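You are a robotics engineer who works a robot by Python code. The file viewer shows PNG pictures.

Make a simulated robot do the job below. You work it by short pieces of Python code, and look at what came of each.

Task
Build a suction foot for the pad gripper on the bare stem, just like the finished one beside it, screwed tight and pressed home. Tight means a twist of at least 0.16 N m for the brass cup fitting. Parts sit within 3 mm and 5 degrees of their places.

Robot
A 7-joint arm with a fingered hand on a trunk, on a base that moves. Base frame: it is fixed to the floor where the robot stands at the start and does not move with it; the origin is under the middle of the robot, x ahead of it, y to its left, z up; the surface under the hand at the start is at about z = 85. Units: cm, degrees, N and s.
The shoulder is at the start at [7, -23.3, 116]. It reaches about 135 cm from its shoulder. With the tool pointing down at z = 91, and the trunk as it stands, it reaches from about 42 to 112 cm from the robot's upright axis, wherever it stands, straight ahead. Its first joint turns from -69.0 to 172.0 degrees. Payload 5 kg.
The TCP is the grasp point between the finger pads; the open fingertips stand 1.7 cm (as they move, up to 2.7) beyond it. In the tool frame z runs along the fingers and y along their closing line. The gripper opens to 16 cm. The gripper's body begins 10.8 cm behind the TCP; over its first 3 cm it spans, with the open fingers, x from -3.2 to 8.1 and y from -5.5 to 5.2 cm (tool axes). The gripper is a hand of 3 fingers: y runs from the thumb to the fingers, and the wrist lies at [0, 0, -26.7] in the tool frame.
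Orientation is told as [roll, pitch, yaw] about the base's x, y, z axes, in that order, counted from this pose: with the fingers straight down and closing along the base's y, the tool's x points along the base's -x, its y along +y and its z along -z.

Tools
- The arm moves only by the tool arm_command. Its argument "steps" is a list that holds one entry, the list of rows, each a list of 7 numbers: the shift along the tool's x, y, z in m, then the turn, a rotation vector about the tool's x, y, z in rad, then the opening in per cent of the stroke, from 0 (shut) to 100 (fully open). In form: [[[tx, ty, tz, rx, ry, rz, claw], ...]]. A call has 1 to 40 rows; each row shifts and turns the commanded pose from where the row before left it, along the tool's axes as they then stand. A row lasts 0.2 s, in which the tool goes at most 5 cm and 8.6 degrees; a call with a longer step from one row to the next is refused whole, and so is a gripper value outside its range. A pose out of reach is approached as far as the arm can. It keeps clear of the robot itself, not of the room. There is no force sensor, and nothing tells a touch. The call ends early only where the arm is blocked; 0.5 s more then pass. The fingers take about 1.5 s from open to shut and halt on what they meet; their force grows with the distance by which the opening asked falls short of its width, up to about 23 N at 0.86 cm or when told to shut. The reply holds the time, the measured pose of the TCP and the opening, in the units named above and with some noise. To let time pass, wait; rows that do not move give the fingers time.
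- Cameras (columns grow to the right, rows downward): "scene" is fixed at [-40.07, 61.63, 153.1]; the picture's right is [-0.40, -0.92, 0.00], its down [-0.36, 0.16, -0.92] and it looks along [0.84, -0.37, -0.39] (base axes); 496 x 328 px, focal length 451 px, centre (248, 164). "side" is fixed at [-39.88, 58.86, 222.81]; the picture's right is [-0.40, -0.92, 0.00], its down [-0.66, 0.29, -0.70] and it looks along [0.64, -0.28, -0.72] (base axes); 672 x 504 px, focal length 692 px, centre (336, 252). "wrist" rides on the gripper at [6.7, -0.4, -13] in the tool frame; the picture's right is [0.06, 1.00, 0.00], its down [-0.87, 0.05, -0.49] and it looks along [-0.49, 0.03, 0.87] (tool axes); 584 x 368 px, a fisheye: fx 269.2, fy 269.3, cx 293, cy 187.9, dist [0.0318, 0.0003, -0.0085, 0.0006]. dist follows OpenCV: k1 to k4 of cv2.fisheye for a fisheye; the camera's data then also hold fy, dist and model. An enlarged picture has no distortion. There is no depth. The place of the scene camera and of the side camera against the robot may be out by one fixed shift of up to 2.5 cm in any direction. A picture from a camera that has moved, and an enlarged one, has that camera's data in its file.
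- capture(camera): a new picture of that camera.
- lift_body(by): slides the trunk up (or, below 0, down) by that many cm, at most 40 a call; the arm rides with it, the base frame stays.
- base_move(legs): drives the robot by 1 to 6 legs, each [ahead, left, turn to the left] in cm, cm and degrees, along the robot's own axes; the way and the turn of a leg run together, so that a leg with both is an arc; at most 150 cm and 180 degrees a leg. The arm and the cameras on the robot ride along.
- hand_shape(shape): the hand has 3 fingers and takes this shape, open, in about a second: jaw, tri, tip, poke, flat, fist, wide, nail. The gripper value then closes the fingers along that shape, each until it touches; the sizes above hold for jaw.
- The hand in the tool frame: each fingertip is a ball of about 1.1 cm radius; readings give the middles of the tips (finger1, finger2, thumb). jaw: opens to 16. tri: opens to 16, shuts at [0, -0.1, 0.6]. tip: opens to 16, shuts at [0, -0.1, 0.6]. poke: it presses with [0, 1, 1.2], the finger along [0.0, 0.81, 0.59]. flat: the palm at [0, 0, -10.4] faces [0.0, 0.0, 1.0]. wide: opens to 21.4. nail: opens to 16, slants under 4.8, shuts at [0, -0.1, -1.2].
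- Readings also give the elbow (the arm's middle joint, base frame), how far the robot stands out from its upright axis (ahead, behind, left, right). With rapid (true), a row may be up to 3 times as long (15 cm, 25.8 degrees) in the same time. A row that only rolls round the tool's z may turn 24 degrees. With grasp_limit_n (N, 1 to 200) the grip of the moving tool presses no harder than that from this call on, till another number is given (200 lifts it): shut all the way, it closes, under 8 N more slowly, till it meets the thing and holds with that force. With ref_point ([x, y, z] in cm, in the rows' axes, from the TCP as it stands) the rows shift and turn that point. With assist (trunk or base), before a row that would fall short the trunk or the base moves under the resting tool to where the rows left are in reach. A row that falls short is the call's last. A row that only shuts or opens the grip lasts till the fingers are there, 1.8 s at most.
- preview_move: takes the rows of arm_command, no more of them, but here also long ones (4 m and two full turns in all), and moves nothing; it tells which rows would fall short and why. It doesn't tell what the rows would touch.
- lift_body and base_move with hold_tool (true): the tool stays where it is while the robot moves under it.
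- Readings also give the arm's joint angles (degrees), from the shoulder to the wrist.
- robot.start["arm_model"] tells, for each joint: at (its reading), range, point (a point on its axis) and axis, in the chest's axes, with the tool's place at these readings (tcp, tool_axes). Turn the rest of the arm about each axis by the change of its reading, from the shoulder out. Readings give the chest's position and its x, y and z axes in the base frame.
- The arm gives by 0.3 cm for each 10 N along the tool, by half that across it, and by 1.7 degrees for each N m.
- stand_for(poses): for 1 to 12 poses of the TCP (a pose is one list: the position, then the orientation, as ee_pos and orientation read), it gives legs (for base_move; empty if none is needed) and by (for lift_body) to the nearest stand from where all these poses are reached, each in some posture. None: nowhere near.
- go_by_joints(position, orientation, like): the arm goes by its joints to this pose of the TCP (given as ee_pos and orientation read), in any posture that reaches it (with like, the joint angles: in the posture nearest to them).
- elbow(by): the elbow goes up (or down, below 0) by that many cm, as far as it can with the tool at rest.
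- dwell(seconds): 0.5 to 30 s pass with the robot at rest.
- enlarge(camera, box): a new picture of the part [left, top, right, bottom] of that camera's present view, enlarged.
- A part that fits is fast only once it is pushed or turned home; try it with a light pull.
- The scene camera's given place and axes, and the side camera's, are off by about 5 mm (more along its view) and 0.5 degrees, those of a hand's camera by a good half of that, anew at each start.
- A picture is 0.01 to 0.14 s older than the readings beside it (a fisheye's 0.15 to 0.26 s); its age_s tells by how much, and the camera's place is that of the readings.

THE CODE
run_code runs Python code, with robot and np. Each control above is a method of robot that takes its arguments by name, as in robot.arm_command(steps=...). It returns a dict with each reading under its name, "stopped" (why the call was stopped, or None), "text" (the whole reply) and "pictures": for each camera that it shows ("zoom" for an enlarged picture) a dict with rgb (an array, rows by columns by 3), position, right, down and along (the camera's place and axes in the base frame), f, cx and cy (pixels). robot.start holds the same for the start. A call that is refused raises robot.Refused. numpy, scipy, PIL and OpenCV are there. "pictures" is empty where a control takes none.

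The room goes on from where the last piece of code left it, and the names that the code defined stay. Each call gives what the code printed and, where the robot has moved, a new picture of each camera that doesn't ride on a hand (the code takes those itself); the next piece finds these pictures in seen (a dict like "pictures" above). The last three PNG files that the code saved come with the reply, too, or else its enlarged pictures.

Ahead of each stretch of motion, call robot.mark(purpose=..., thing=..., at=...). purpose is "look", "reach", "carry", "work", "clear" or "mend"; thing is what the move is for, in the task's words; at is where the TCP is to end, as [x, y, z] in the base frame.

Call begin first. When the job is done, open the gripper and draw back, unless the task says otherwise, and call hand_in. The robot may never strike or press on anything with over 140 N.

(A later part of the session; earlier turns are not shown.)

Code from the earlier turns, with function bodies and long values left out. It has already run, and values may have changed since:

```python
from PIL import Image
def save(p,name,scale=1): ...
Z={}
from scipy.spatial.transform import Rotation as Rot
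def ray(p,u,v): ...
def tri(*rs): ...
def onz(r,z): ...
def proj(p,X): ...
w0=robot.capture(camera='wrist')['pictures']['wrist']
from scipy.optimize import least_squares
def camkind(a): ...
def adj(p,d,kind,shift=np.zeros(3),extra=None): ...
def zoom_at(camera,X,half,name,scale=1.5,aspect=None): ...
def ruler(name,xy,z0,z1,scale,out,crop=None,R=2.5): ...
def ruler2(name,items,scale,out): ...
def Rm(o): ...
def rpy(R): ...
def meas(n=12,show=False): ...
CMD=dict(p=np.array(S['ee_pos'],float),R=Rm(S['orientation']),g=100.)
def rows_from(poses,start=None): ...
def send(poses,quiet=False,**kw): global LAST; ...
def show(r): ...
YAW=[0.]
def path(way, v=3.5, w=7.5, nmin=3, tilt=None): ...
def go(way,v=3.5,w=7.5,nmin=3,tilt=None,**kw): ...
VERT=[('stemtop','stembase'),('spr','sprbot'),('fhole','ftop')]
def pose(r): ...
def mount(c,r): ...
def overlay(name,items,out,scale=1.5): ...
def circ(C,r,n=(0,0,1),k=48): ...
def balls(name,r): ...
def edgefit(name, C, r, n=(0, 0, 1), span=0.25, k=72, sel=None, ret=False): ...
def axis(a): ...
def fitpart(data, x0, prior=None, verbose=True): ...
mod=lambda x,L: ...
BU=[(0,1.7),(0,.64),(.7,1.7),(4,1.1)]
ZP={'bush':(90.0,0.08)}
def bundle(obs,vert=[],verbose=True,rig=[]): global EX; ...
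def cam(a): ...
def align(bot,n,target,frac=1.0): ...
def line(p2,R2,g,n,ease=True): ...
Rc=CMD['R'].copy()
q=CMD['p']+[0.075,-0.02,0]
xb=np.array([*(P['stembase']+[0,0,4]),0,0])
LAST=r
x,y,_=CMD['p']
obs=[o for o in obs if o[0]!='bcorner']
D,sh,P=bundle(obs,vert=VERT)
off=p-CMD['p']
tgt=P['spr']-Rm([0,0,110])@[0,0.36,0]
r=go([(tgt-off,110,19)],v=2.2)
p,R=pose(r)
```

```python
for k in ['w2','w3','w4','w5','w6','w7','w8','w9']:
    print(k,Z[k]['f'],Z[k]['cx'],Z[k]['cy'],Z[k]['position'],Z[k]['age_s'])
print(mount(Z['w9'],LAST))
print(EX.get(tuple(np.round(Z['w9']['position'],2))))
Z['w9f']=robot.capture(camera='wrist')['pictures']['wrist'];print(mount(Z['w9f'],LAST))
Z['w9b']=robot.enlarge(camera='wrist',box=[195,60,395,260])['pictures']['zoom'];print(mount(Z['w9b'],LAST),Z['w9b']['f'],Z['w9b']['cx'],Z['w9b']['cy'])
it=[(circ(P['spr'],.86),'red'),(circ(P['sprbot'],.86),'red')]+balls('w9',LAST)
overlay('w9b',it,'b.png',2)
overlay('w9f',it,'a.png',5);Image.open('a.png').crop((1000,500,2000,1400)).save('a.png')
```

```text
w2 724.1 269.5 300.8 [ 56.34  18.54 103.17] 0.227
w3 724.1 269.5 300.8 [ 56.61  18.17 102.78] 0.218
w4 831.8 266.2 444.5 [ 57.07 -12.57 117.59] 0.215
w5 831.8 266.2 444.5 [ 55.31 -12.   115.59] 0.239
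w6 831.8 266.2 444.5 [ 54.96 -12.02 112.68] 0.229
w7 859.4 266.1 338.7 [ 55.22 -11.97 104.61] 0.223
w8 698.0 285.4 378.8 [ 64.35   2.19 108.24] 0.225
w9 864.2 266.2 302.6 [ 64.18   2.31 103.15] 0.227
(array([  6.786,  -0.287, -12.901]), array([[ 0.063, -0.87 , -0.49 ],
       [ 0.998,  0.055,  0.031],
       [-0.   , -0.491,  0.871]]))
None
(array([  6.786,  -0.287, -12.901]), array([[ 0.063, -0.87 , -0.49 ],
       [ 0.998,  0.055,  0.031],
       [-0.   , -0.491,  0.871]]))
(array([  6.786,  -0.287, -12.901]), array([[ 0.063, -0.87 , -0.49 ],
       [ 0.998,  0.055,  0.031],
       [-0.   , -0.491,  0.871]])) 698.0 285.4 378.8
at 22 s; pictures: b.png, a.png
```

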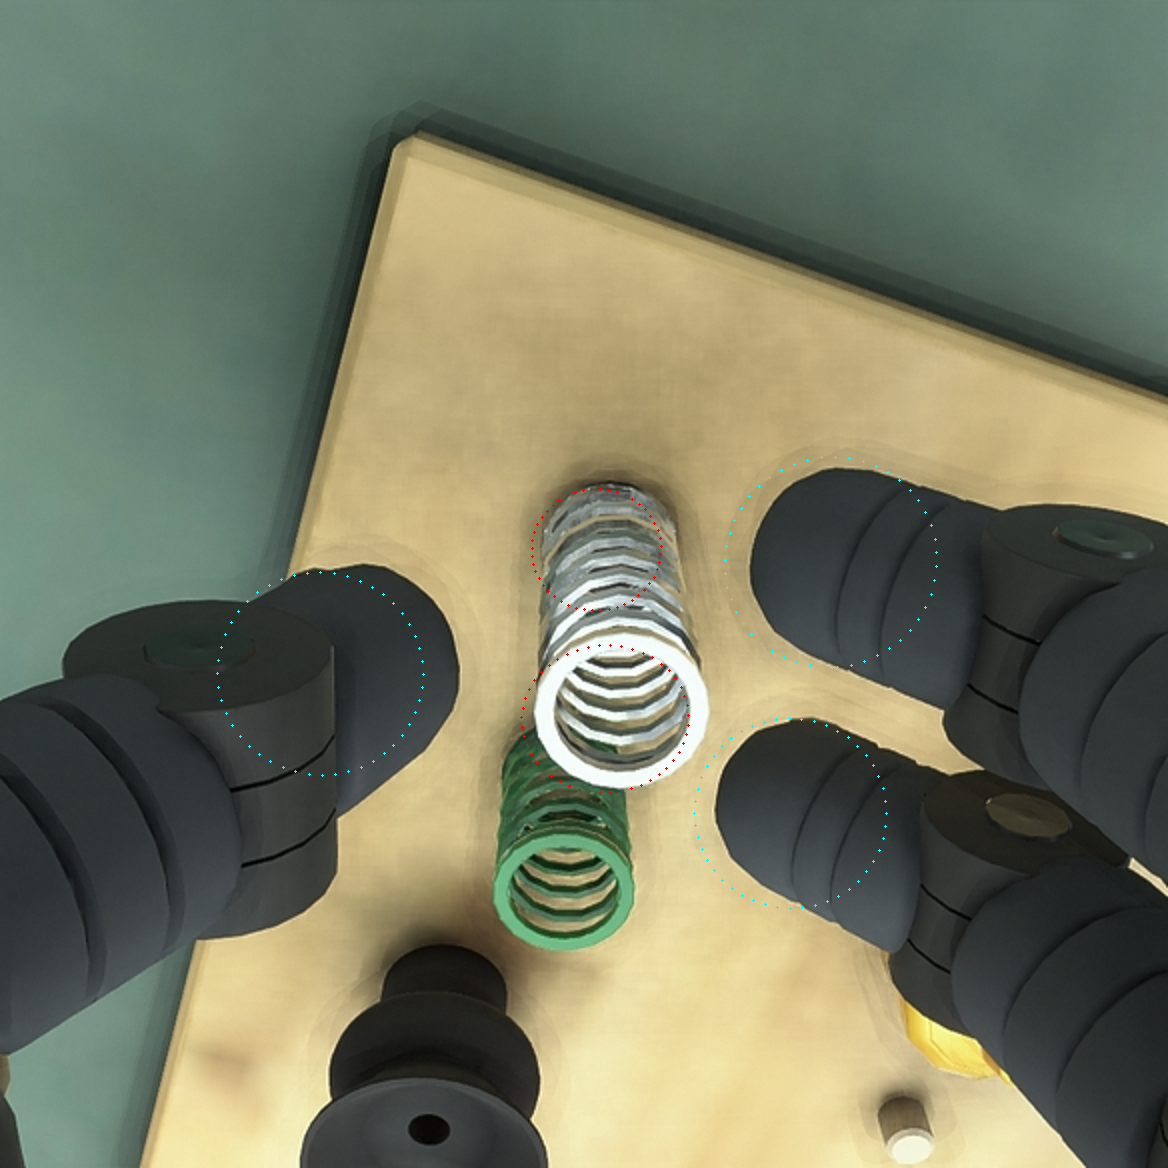

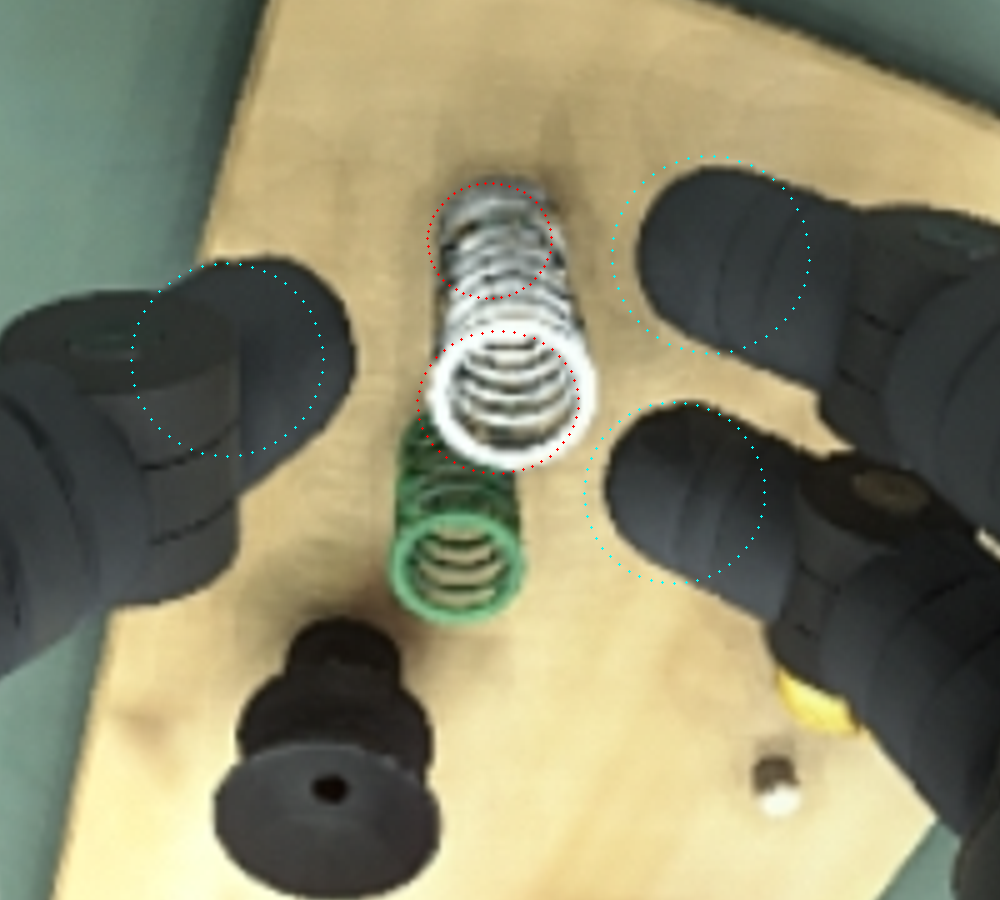

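```python
MP,MR=mount(w0,robot.start);U,_,Vt=np.linalg.svd((MR+mount(Z['w9'],LAST)[1])/2);MR=U@Vt
def tpose(name):
    c=Z[name];M=np.stack([c['right'],c['down'],c['along']],1);U,_,Vt=np.linalg.svd(M);R=U@Vt@MR.T
    p=np.array(c['position'])-R@MP
    e=EX.get(tuple(np.round(c['position'],2)))
    if e is not None:
        R=Rot.from_rotvec(np.radians(e[3:])).as_matrix()@R;p=np.array(c['position'])+e[:3]-R@MP
    return p,R
def wballs(name,r=None):
    r=r or LAST;p,R=tpose(name);c=cam(name)
    return [(circ(p+R@np.array(t),1.1,p+R@np.array(t)-c['position']),'cyan') for t in r['fingertips']]
def intool(name,u,v,zt,sc=2):
    p,R=tpose(name);o,d=ray(cam(name),u/sc,v/sc);return onz((R.T@(o-p),R.T@d),zt)
obs+=[('spr','w9',596/2,547/2),('green','w9',524/2,771/2),('blk','w9',357/2,1066/2),('peg1','w9',951/2,1088/2)]
# the readings scatter by about a millimetre: widen that prior
import inspect
def bundle(obs,vert=[],verbose=True):
    names=sorted({o[0] for o in obs})
    names=[n for n in names if len({tuple(np.round(Z[o[1]]['position'],0)) for o in obs if o[0]==n})>=2]
    ob=[o for o in obs if o[0] in names]
    key=lambda a:tuple(np.round(Z[a]['position'],2))
    ws=sorted({key(o[1]) for o in ob if o[1][0]=='w'})
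    X0=[tri(*[ray(Z[a],u,w) for k,a,u,w in ob if k==n])[0] for n in names]
    N=21+3*len(names)
    x0=np.concatenate([np.zeros(21),np.ravel(X0),np.zeros(6*len(ws))])
    def un(x):
        return {'wrist':x[:6],'scene':x[6:12],'side':x[12:18]},x[18:21],dict(zip(names,x[21:N].reshape(-1,3))),dict(zip(ws,x[N:].reshape(-1,6)))
    pics={o[1] for o in ob}
    def res(x):
        D,sh,P,E=un(x);r=[]
        C={a:adj(Z[a],D[camkind(a)],camkind(a),sh,E.get(key(a))) for a in pics}
        for k,a,u,w in ob:
            o,d=ray(C[a],u,w)
            r+=list(np.cross(P[k]-o,d)/(0.025 if a[0]=='w' else 0.04))
        r+=list(D['wrist']/[.3,.3,.45,.3,.3,.3])+list(D['scene']/[.5,.5,.8,.5,.5,.5])+list(D['side']/[.5,.5,.8,.5,.5,.5])+list(sh/1.5)
        for e in E.values(): r+=list(e/[.08,.08,.06,.12,.12,.12])
        for a,b in vert: r+=list((P[a]-P[b])[:2]/0.03)
        for k,(z,s) in ZP.items(): r.append((P[k][2]-z)/s)
        return np.array(r)
    s=least_squares(res,x0)
    D,sh,P,E=un(s.x);global EX;EX=E
    cov=np.linalg.inv(s.jac.T@s.jac);sd=np.sqrt(np.diag(cov))
    if verbose:
        print('cost',round(s.cost,1),'D',D,'sh',sh,'sd wrist',sd[:6])
        for i,n in enumerate(names):
            if n in('bush','brass','spr','sprbot','redhole','stemtop','stembase','fhole','ftop'):print(n,P[n],sd[21+3*i:24+3*i])
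    return D,sh,P
D,sh,P=bundle(obs,vert=VERT)
p,R=tpose('w9');print(p,R.T@(P['spr']-p),intool('w9',596,547,-0.5))
overlay('w9',[(circ(P['spr'],.86),'red'),(circ(P['sprbot'],.86),'red')]+wballs('w9'),'b.png',2)
```

```text
cost 32.6 D {'wrist': array([-0.243,  0.031, -0.359, -0.165,  0.188, -0.148]), 'scene': array([ 0.034,  0.15 , -0.378,  0.364, -0.406,  0.055]), 'side': array([-0.158, -0.036,  0.051, -0.208,  0.17 ,  0.014])} sh [-0.829  1.584 -0.622] sd wrist [0.078 0.085 0.104 0.113 0.115 0.134]
brass [53.623 11.781 89.125] [0.076 0.079 0.091]
bush [59.89  24.205 90.004] [0.083 0.088 0.077]
fhole [ 62.076 -22.804 102.544] [0.089 0.076 0.154]
ftop [ 62.078 -22.81  103.266] [0.093 0.08  0.155]
redhole [51.902 23.507 88.998] [0.084 0.089 0.088]
spr [61.314  8.256 90.745] [0.072 0.074 0.092]
sprbot [61.308  8.252 85.939] [0.077 0.077 0.102]
stembase [60.604 -6.84  88.589] [0.076 0.07  0.113]
stemtop [60.617 -6.817 98.805] [0.073 0.07  0.113]
[61.61   8.52  90.335] [ 0.147  0.369 -0.41 ] [ 0.19   0.367 -0.5  ]
at 22 s; pictures: b.png
```

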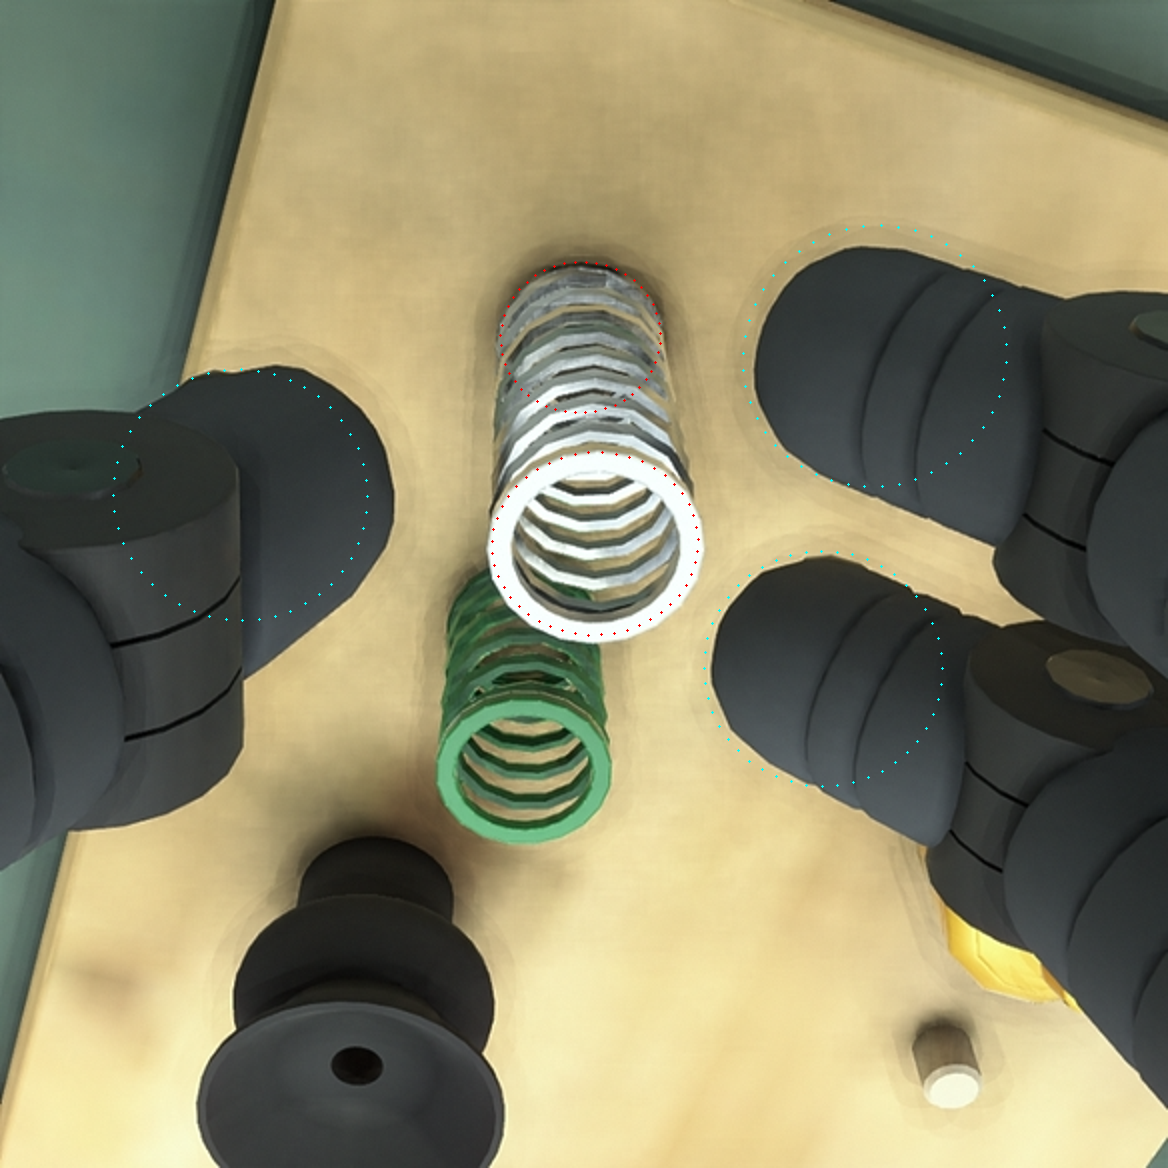

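```python
p1=CMD['p']+CMD['R']@[0.17,0.03,0.15]
r=send([(p1,CMD['R'],17),(p1,CMD['R'],0)],grasp_limit_n=5)
Z['w10']=robot.enlarge(camera='wrist',box=[215,100,385,270])['pictures']['zoom']
overlay('w10',[(circ(P['spr'],.86),'red'),(circ(P['sprbot'],.86),'red')]+wballs('w10'),'b.png',2)
zoom_at('scene',[61.3,8.3,89.5],26,'c10',2)
```

```text
t 24.2 pos [61.52, 8.39, 90.08] ori [0.1, 0.0, 109.8] w 0.64 | cmd [61.65   8.28  89.994] [  0.   -0.2 110. ] 
 tips [[1.53, 1.4, 0.6], [-1.6, 1.49, 0.58], [0.06, -1.33, 0.32]] q [130.1, 6.4, -125.0, 115.9, -47.2, 24.0, -3.7]
["joints allow a turn about the tool's z of: [180.0, -170.0]"]
at 24 s; pictures: scene, side, b.png, c10.png
```

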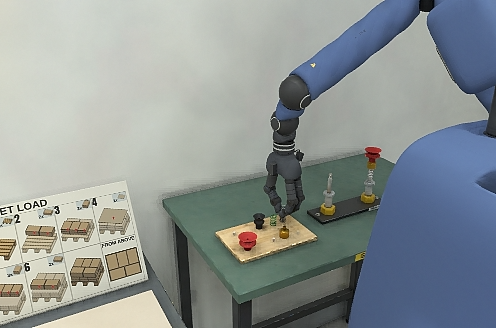

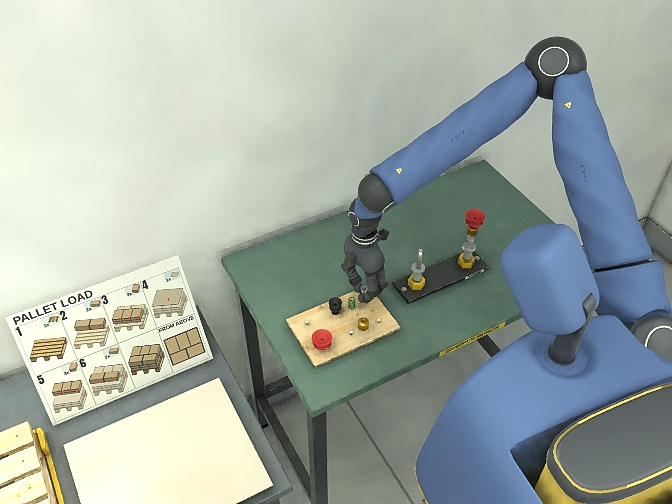

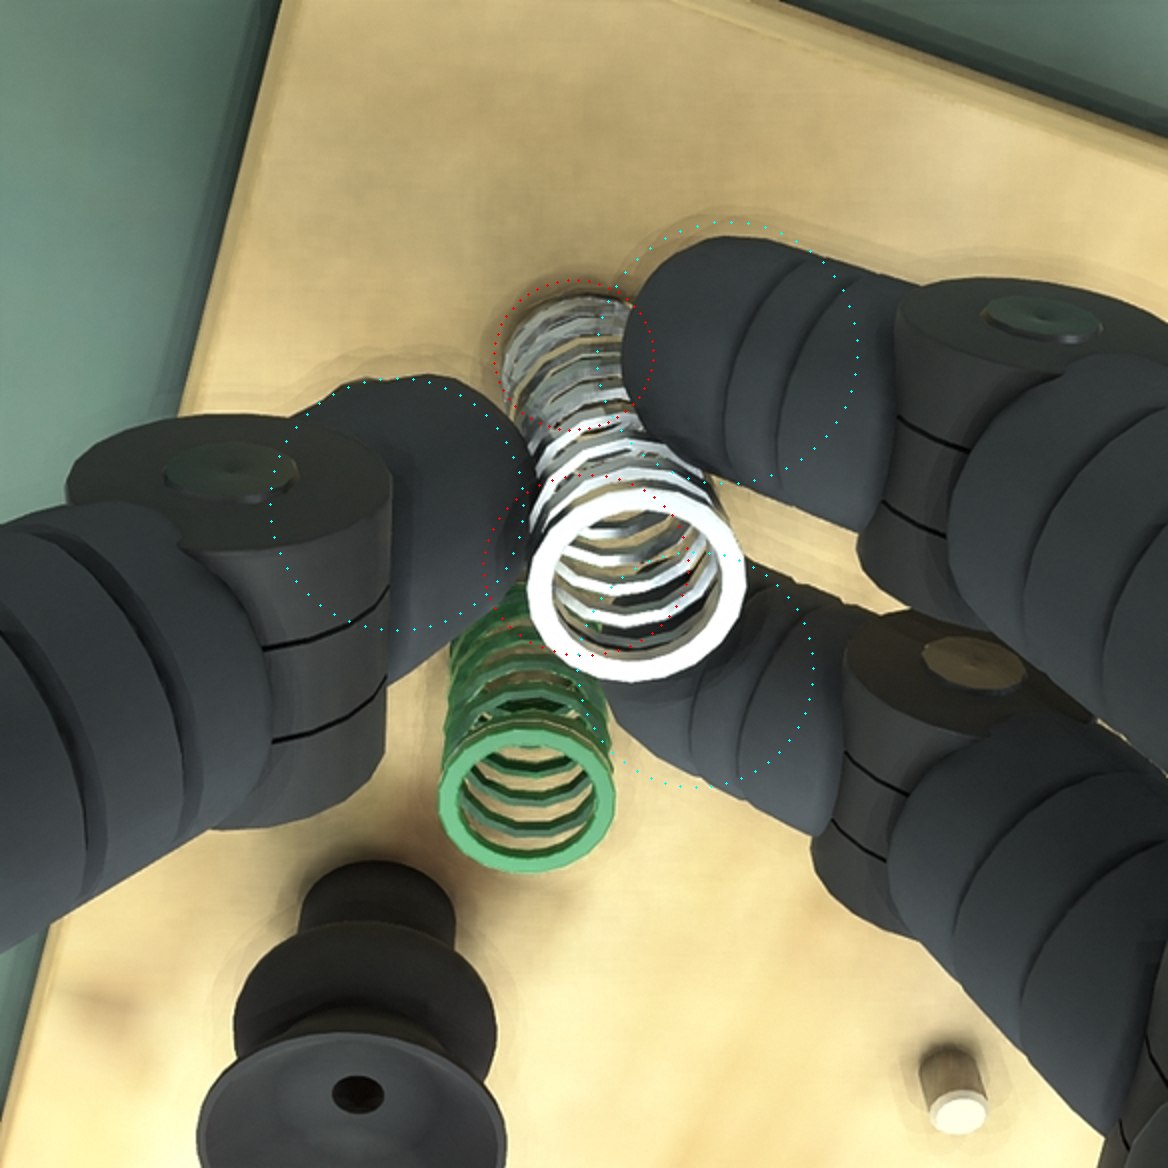

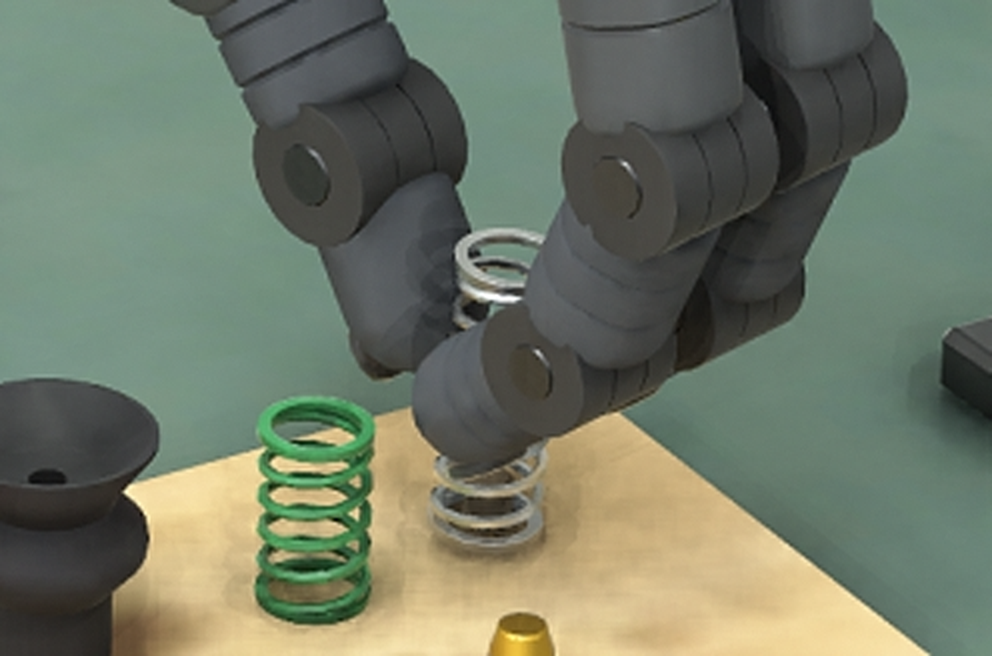

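```python
robot.mark(purpose='carry',thing='silver spring',at=[61,-7.1,96.9])
x,y,_=CMD['p']
r=go([([x,y,92.4],110,0),([61.4,5.5,100],92,0),([61.1,-2,104.6],70,0),([61.05,-7.2,104.2],58,0)],v=2.4)
p,R=pose(r)
zoom_at('scene',p+[0,0,-3.5],26,'c11',2)
zoom_at('side',p+[0,0,-3],36,'s11',1.5)
Z['w11']=robot.enlarge(camera='wrist',box=[235,70,375,210])['pictures']['zoom']
overlay('w11',[(circ(P['stemtop'],.4),'lime'),(circ(P['stembase']+[0,0,4],1.7),'lime')],'b.png',2)
```

```text
t 27.3 pos [60.94, -7.22, 104.09] ori [0.2, -0.5, 58.1] w 0.6 | cmd [ 61.05  -7.2  104.2 ] [ 0.  -0.2 58. ] 
 tips [[1.53, 1.4, 0.6], [-1.41, 1.34, 0.52], [0.06, -1.33, 0.32]] q [140.8, 25.1, -123.2, 122.0, -58.3, 33.6, 35.0]
["joints allow a turn about the tool's z of: [140.0, -210.0]"]
at 27 s; pictures: scene, side, c11.png, s11.png, b.png
```

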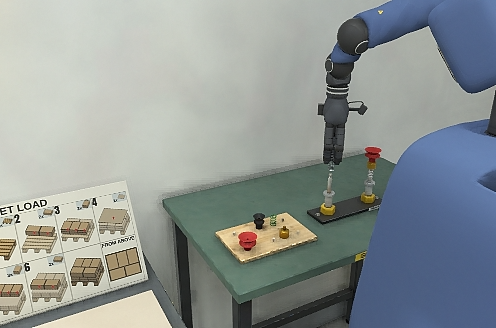

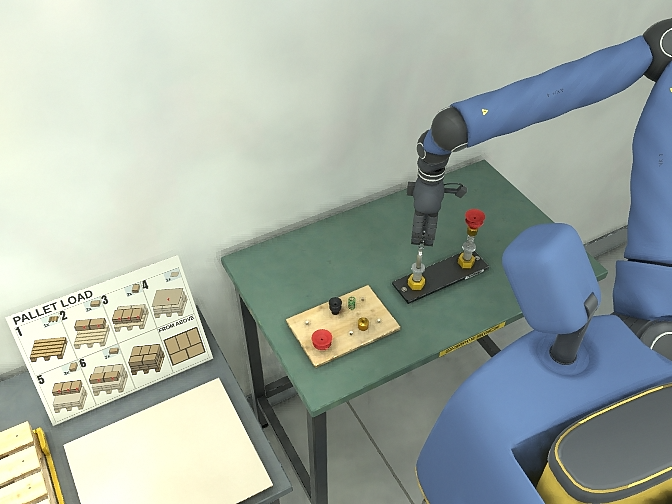

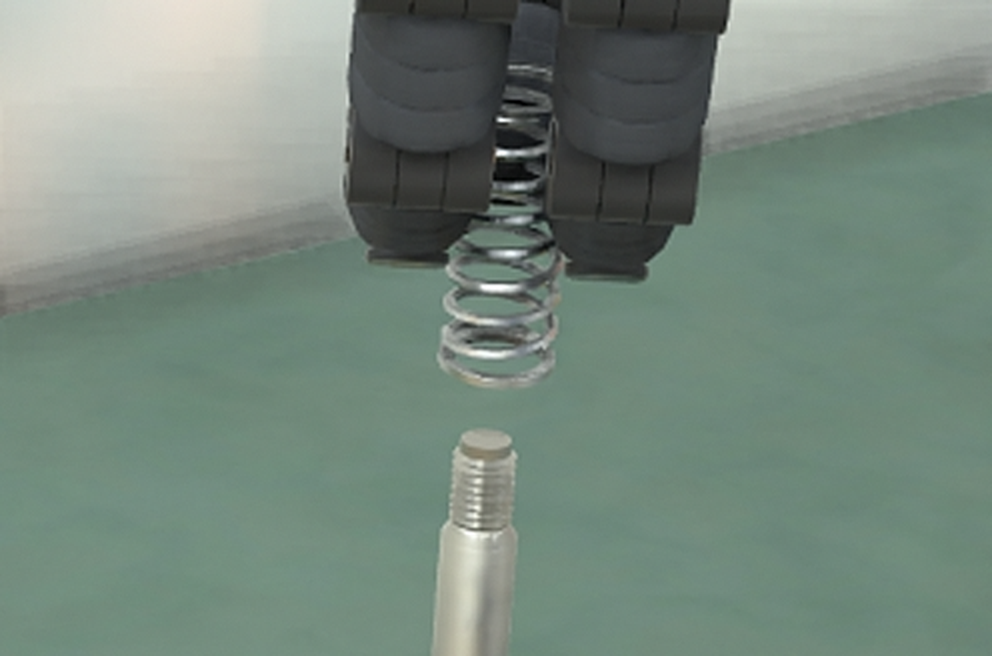

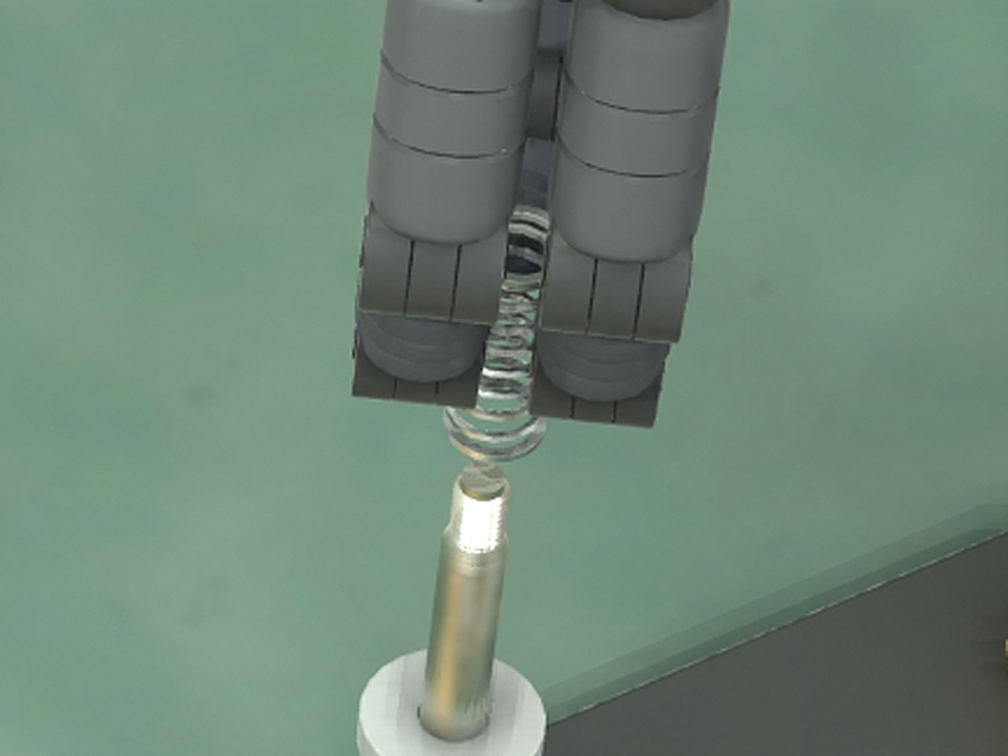

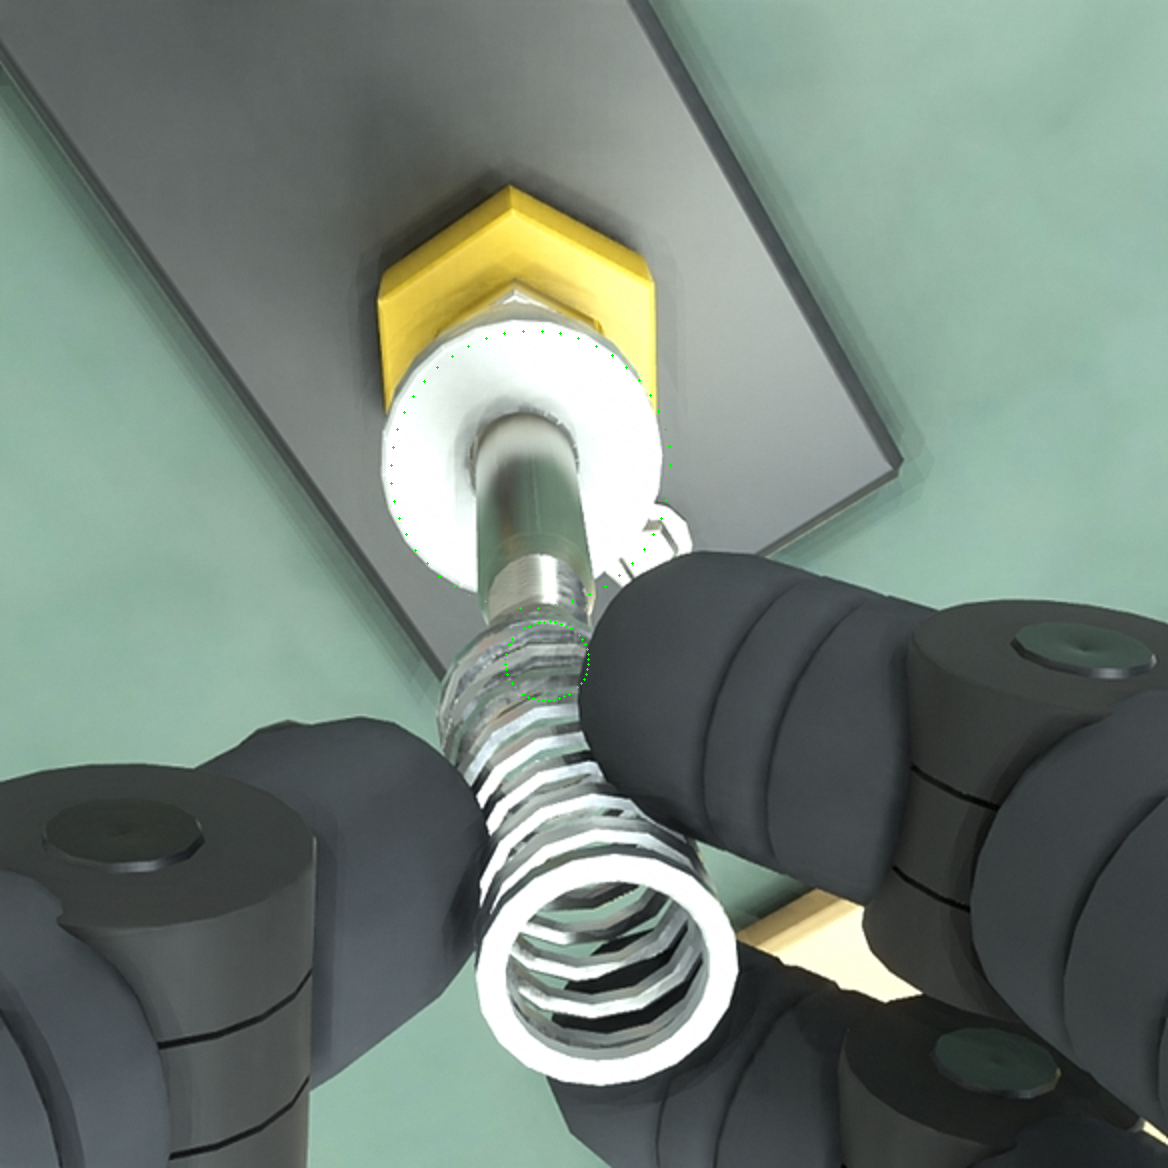

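```python
obs+=[('flange','w11',522/2,460/2),('flange','c8s',497/2,344/2),('flange','s11',453/1.5,716/1.5)]
VERT+=[('flange','stembase')]
D,sh,P=bundle(obs,vert=VERT);print(P['flange'])
SP=[(0,.89),(4.8,.89)]
dat=[('w11',2,'pt',0,0,[(606,969)]),('w11',2,'circ',0,.89,[(476,968),(737,968),(606,856),(606,1085)]),('w11',2,'circ',4.8,.89,[(439,710),(455,665),(490,626),(540,608)]),
('c11',2,'side',4.8,.89,[(437,358),(555,368),(446,262),(566,272)]),('c11',2,'circ',4.8,.89,[(496,389),(465,382),(530,386)]),
('s11',1.5,'circ',4.8,.89,[(494,461),(443,420),(546,428),(460,450),(528,452)])]
xs=fitpart(dat,np.array([60.4,-6.8,104.8,-3,3.]))
p,R=tpose('w11');n=axis(xs[3:]);bot=xs[:3]-4.8*n;print('top in tool',R.T@(xs[:3]-p),'axis',R.T@n,'bottom',bot,'off',bot-P['stemtop'])
overlay('w11',[(circ(P['stemtop'],.4),'lime'),(circ(P['flange'],1.7),'lime')]+mod(xs,SP),'b.png',2)
overlay('c11',[(circ(P['stemtop'],.4),'lime')]+mod(xs,SP),'a.png',2)
```

```text
cost 35.4 D {'wrist': array([-0.247,  0.037, -0.358, -0.183,  0.206, -0.151]), 'scene': array([ 0.034,  0.162, -0.396,  0.367, -0.414,  0.059]), 'side': array([-0.156, -0.049,  0.044, -0.21 ,  0.163,  0.017])} sh [-0.865  1.583 -0.6  ] sd wrist [0.077 0.085 0.104 0.112 0.113 0.133]
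brass [53.623 11.78  89.117] [0.076 0.078 0.091]
bush [59.89  24.209 90.   ] [0.083 0.088 0.077]
fhole [ 62.081 -22.818 102.539] [0.088 0.076 0.153]
ftop [ 62.082 -22.824 103.262] [0.091 0.079 0.154]
redhole [51.9   23.511 88.992] [0.084 0.088 0.087]
spr [61.317  8.256 90.739] [0.072 0.074 0.091]
sprbot [61.31   8.251 85.932] [0.077 0.077 0.102]
stembase [60.612 -6.851 88.579] [0.075 0.07  0.113]
stemtop [60.623 -6.826 98.799] [0.072 0.07  0.113]
[60.625 -6.866 92.565]
fit [ 60.376  -6.678 105.009  -2.446   2.625] rms 0.043 [-0.01 -0.   -0.    0.02  0.02  0.    0.06  0.06 -0.03 -0.06 -0.06  0.03  0.01 -0.03  0.09  0.07  0.04  0.07 -0.04 -0.01  0.04 -0.04 -0.03]
top in tool [-0.084  0.747 -0.668] axis [-0.026  0.063 -0.998] bottom [ 60.581  -6.898 100.219] off [-0.042 -0.071  1.42 ]
at 27 s; pictures: b.png, a.png
```

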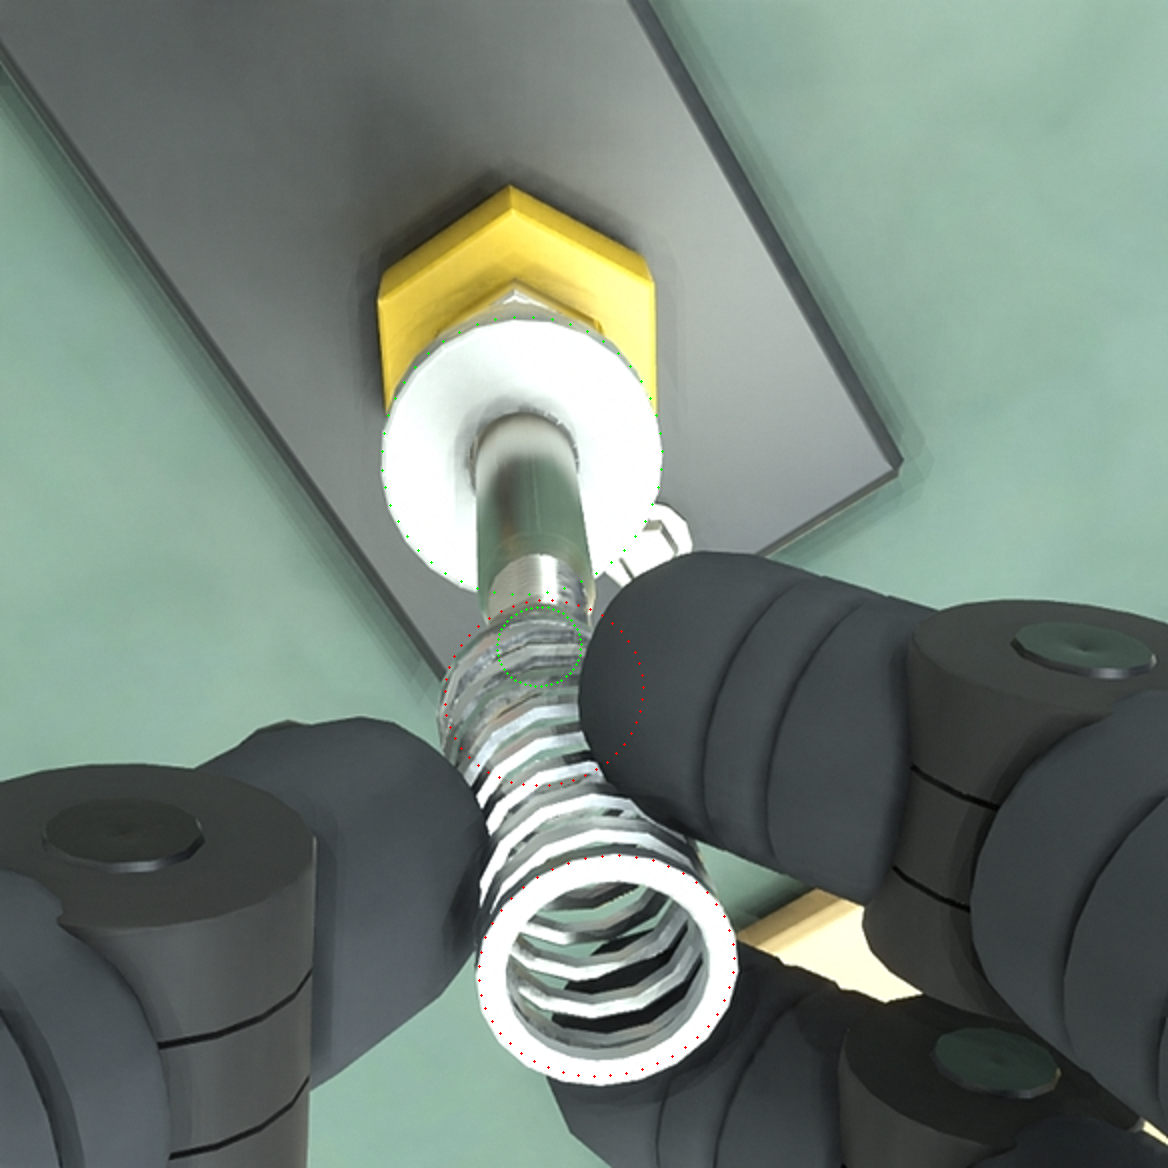

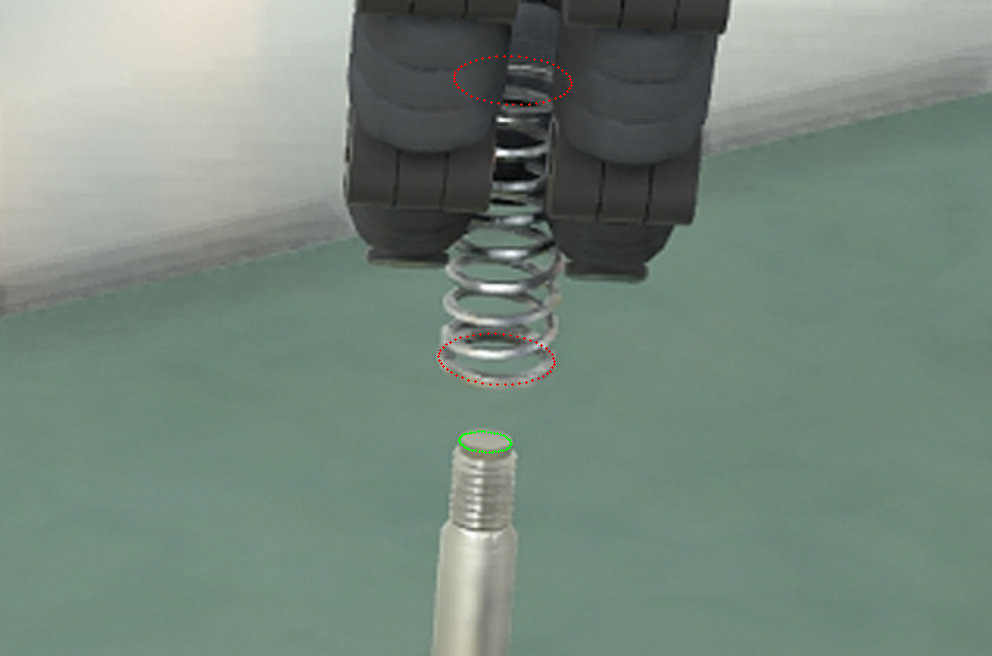

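```python
def align(name,bot,n,target,frac=1.0):
    ax=np.cross(n,[0,0,1.]);ang=np.arcsin(np.linalg.norm(ax));Q=Rot.from_rotvec(ax/np.linalg.norm(ax)*ang*frac).as_matrix()
    p,R=tpose(name)
    return CMD['p']+(np.array(target)+Q@(p-bot)-p),Q@CMD['R']
p2,R2=align('w11',bot,n,P['stemtop']+[0,0,0.6],1.08);print(p2,rpy(R2))
ps=line(p2,R2,0,3,ease=False)+[(p2+[0,0,-dz],R2,0) for dz in (0.3,0.7,1.2,1.7,2.2,2.7)]
r=send(ps);YAW[0]=rpy(CMD['R'])[2]
p,R=pose(r)
zoom_at('scene',p+[0,0,-3.5],26,'c12',2)
Z['w12']=robot.enlarge(camera='wrist',box=[235,70,375,210])['pictures']['zoom']
overlay('w12',[(circ(P['stemtop'],.4),'lime'),(circ(P['flange'],1.7),'lime')],'b.png',2)
```

```text
[ 61.281  -7.332 103.341] [ 3.741 -1.203 57.954]
t 29.5 pos [61.17, -7.26, 100.78] ori [3.6, -1.3, 58.0] w 0.6 | cmd [ 61.281  -7.332 100.641] [ 3.74 -1.2  57.95] 
 tips [[1.53, 1.4, 0.6], [-1.41, 1.34, 0.52], [0.06, -1.33, 0.32]] q [137.5, 26.5, -124.3, 122.0, -55.8, 32.1, 34.6]
["joints allow a turn about the tool's z of: [140.0, -210.0]"]
at 29 s; pictures: scene, side, c12.png, b.png
```

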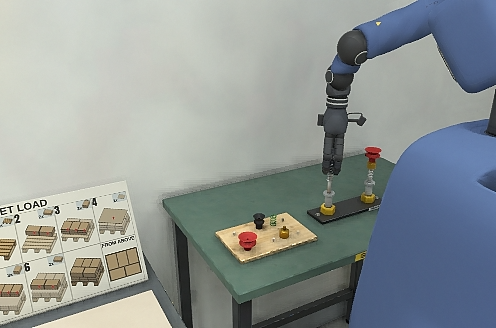

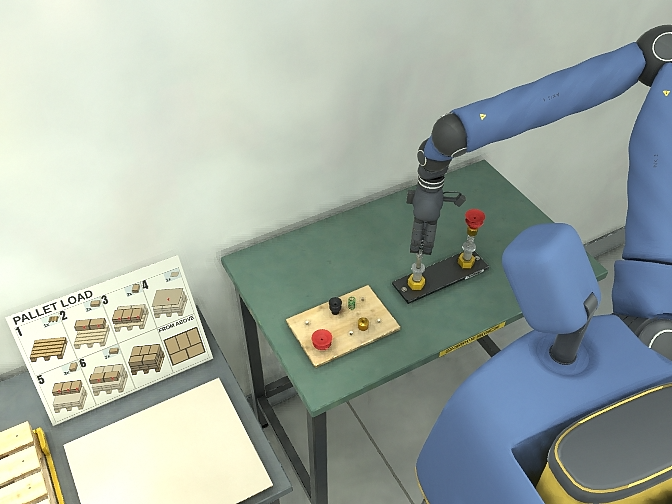

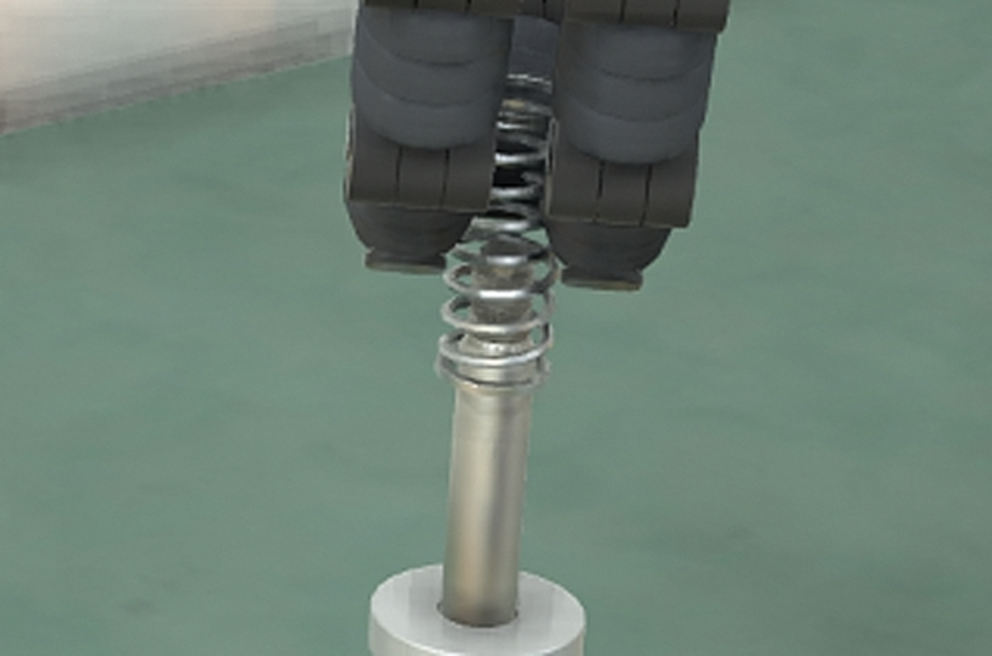

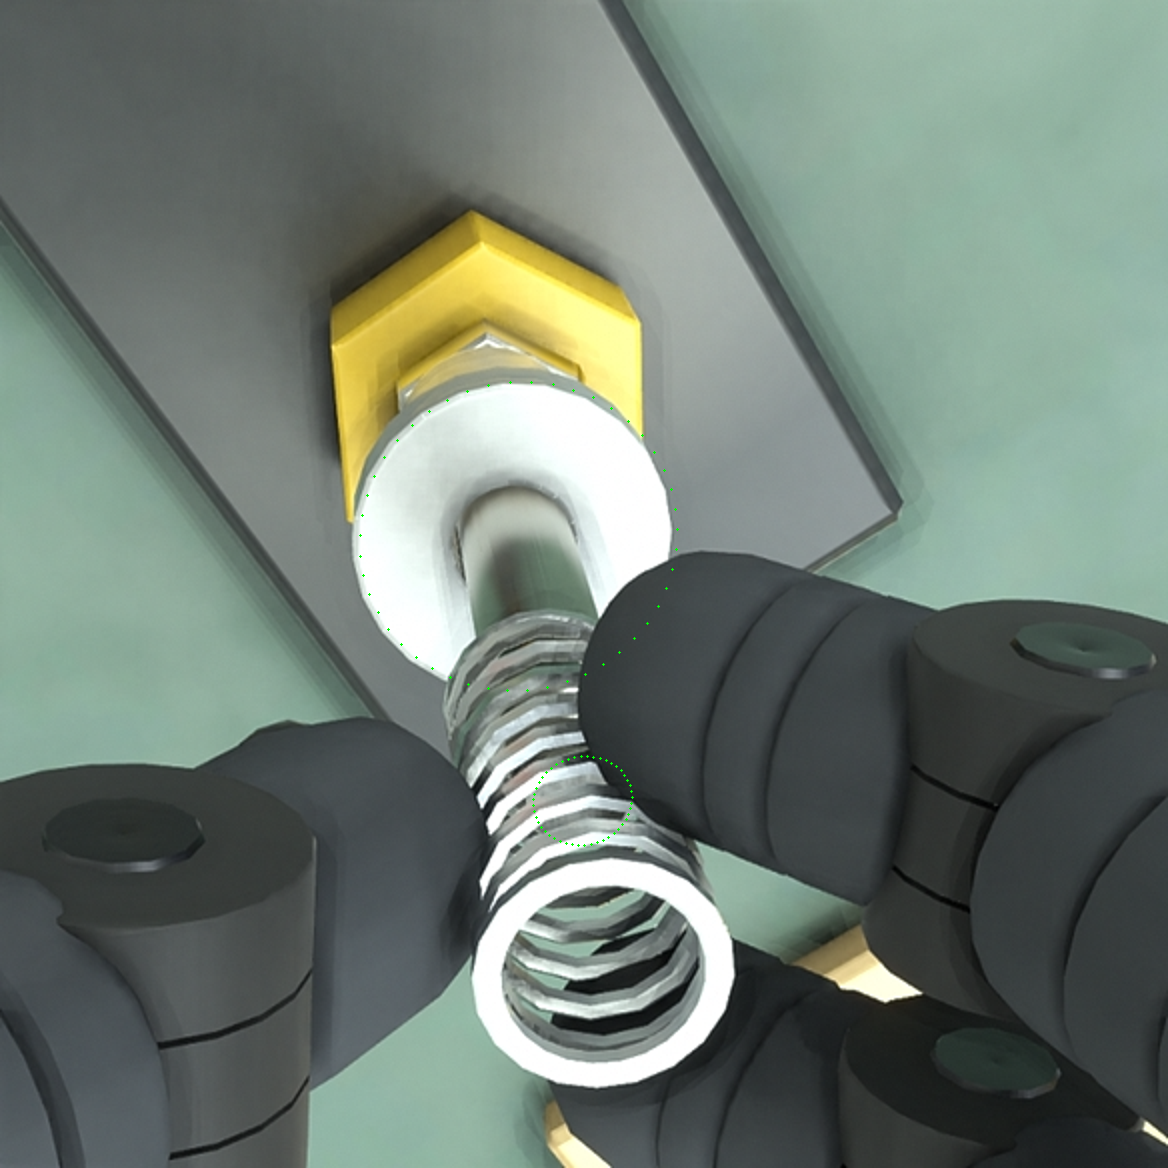

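```python
q=CMD['p'].copy();Rc=CMD['R'].copy()
r=send([(q+[0,0,-dz],Rc,0) for dz in (0.4,1.1,2.0,2.9,3.6,4.0,4.18)])
zoom_at('scene',[60.6,-6.85,95],28,'c13',2)
Z['w13']=robot.enlarge(camera='wrist',box=[235,90,375,230])['pictures']['zoom'];save(Z['w13'],'b.png',1.5)
xs=np.array([*(P['flange']+[0,0,4.8]),0,0])
overlay('c13',mod(xs,SP),'c13.png',2)
```

```text
t 31.1 pos [61.14, -7.25, 96.64] ori [3.6, -1.3, 58.0] w 0.61 | cmd [61.281 -7.332 96.461] [ 3.74 -1.2  57.95] 
 tips [[1.53, 1.4, 0.6], [-1.41, 1.34, 0.52], [0.06, -1.33, 0.32]] q [134.3, 26.0, -125.5, 122.8, -54.5, 28.0, 35.2]
["joints allow a turn about the tool's z of: [140.0, -210.0]"]
at 31 s; pictures: scene, side, b.png, c13.png
```

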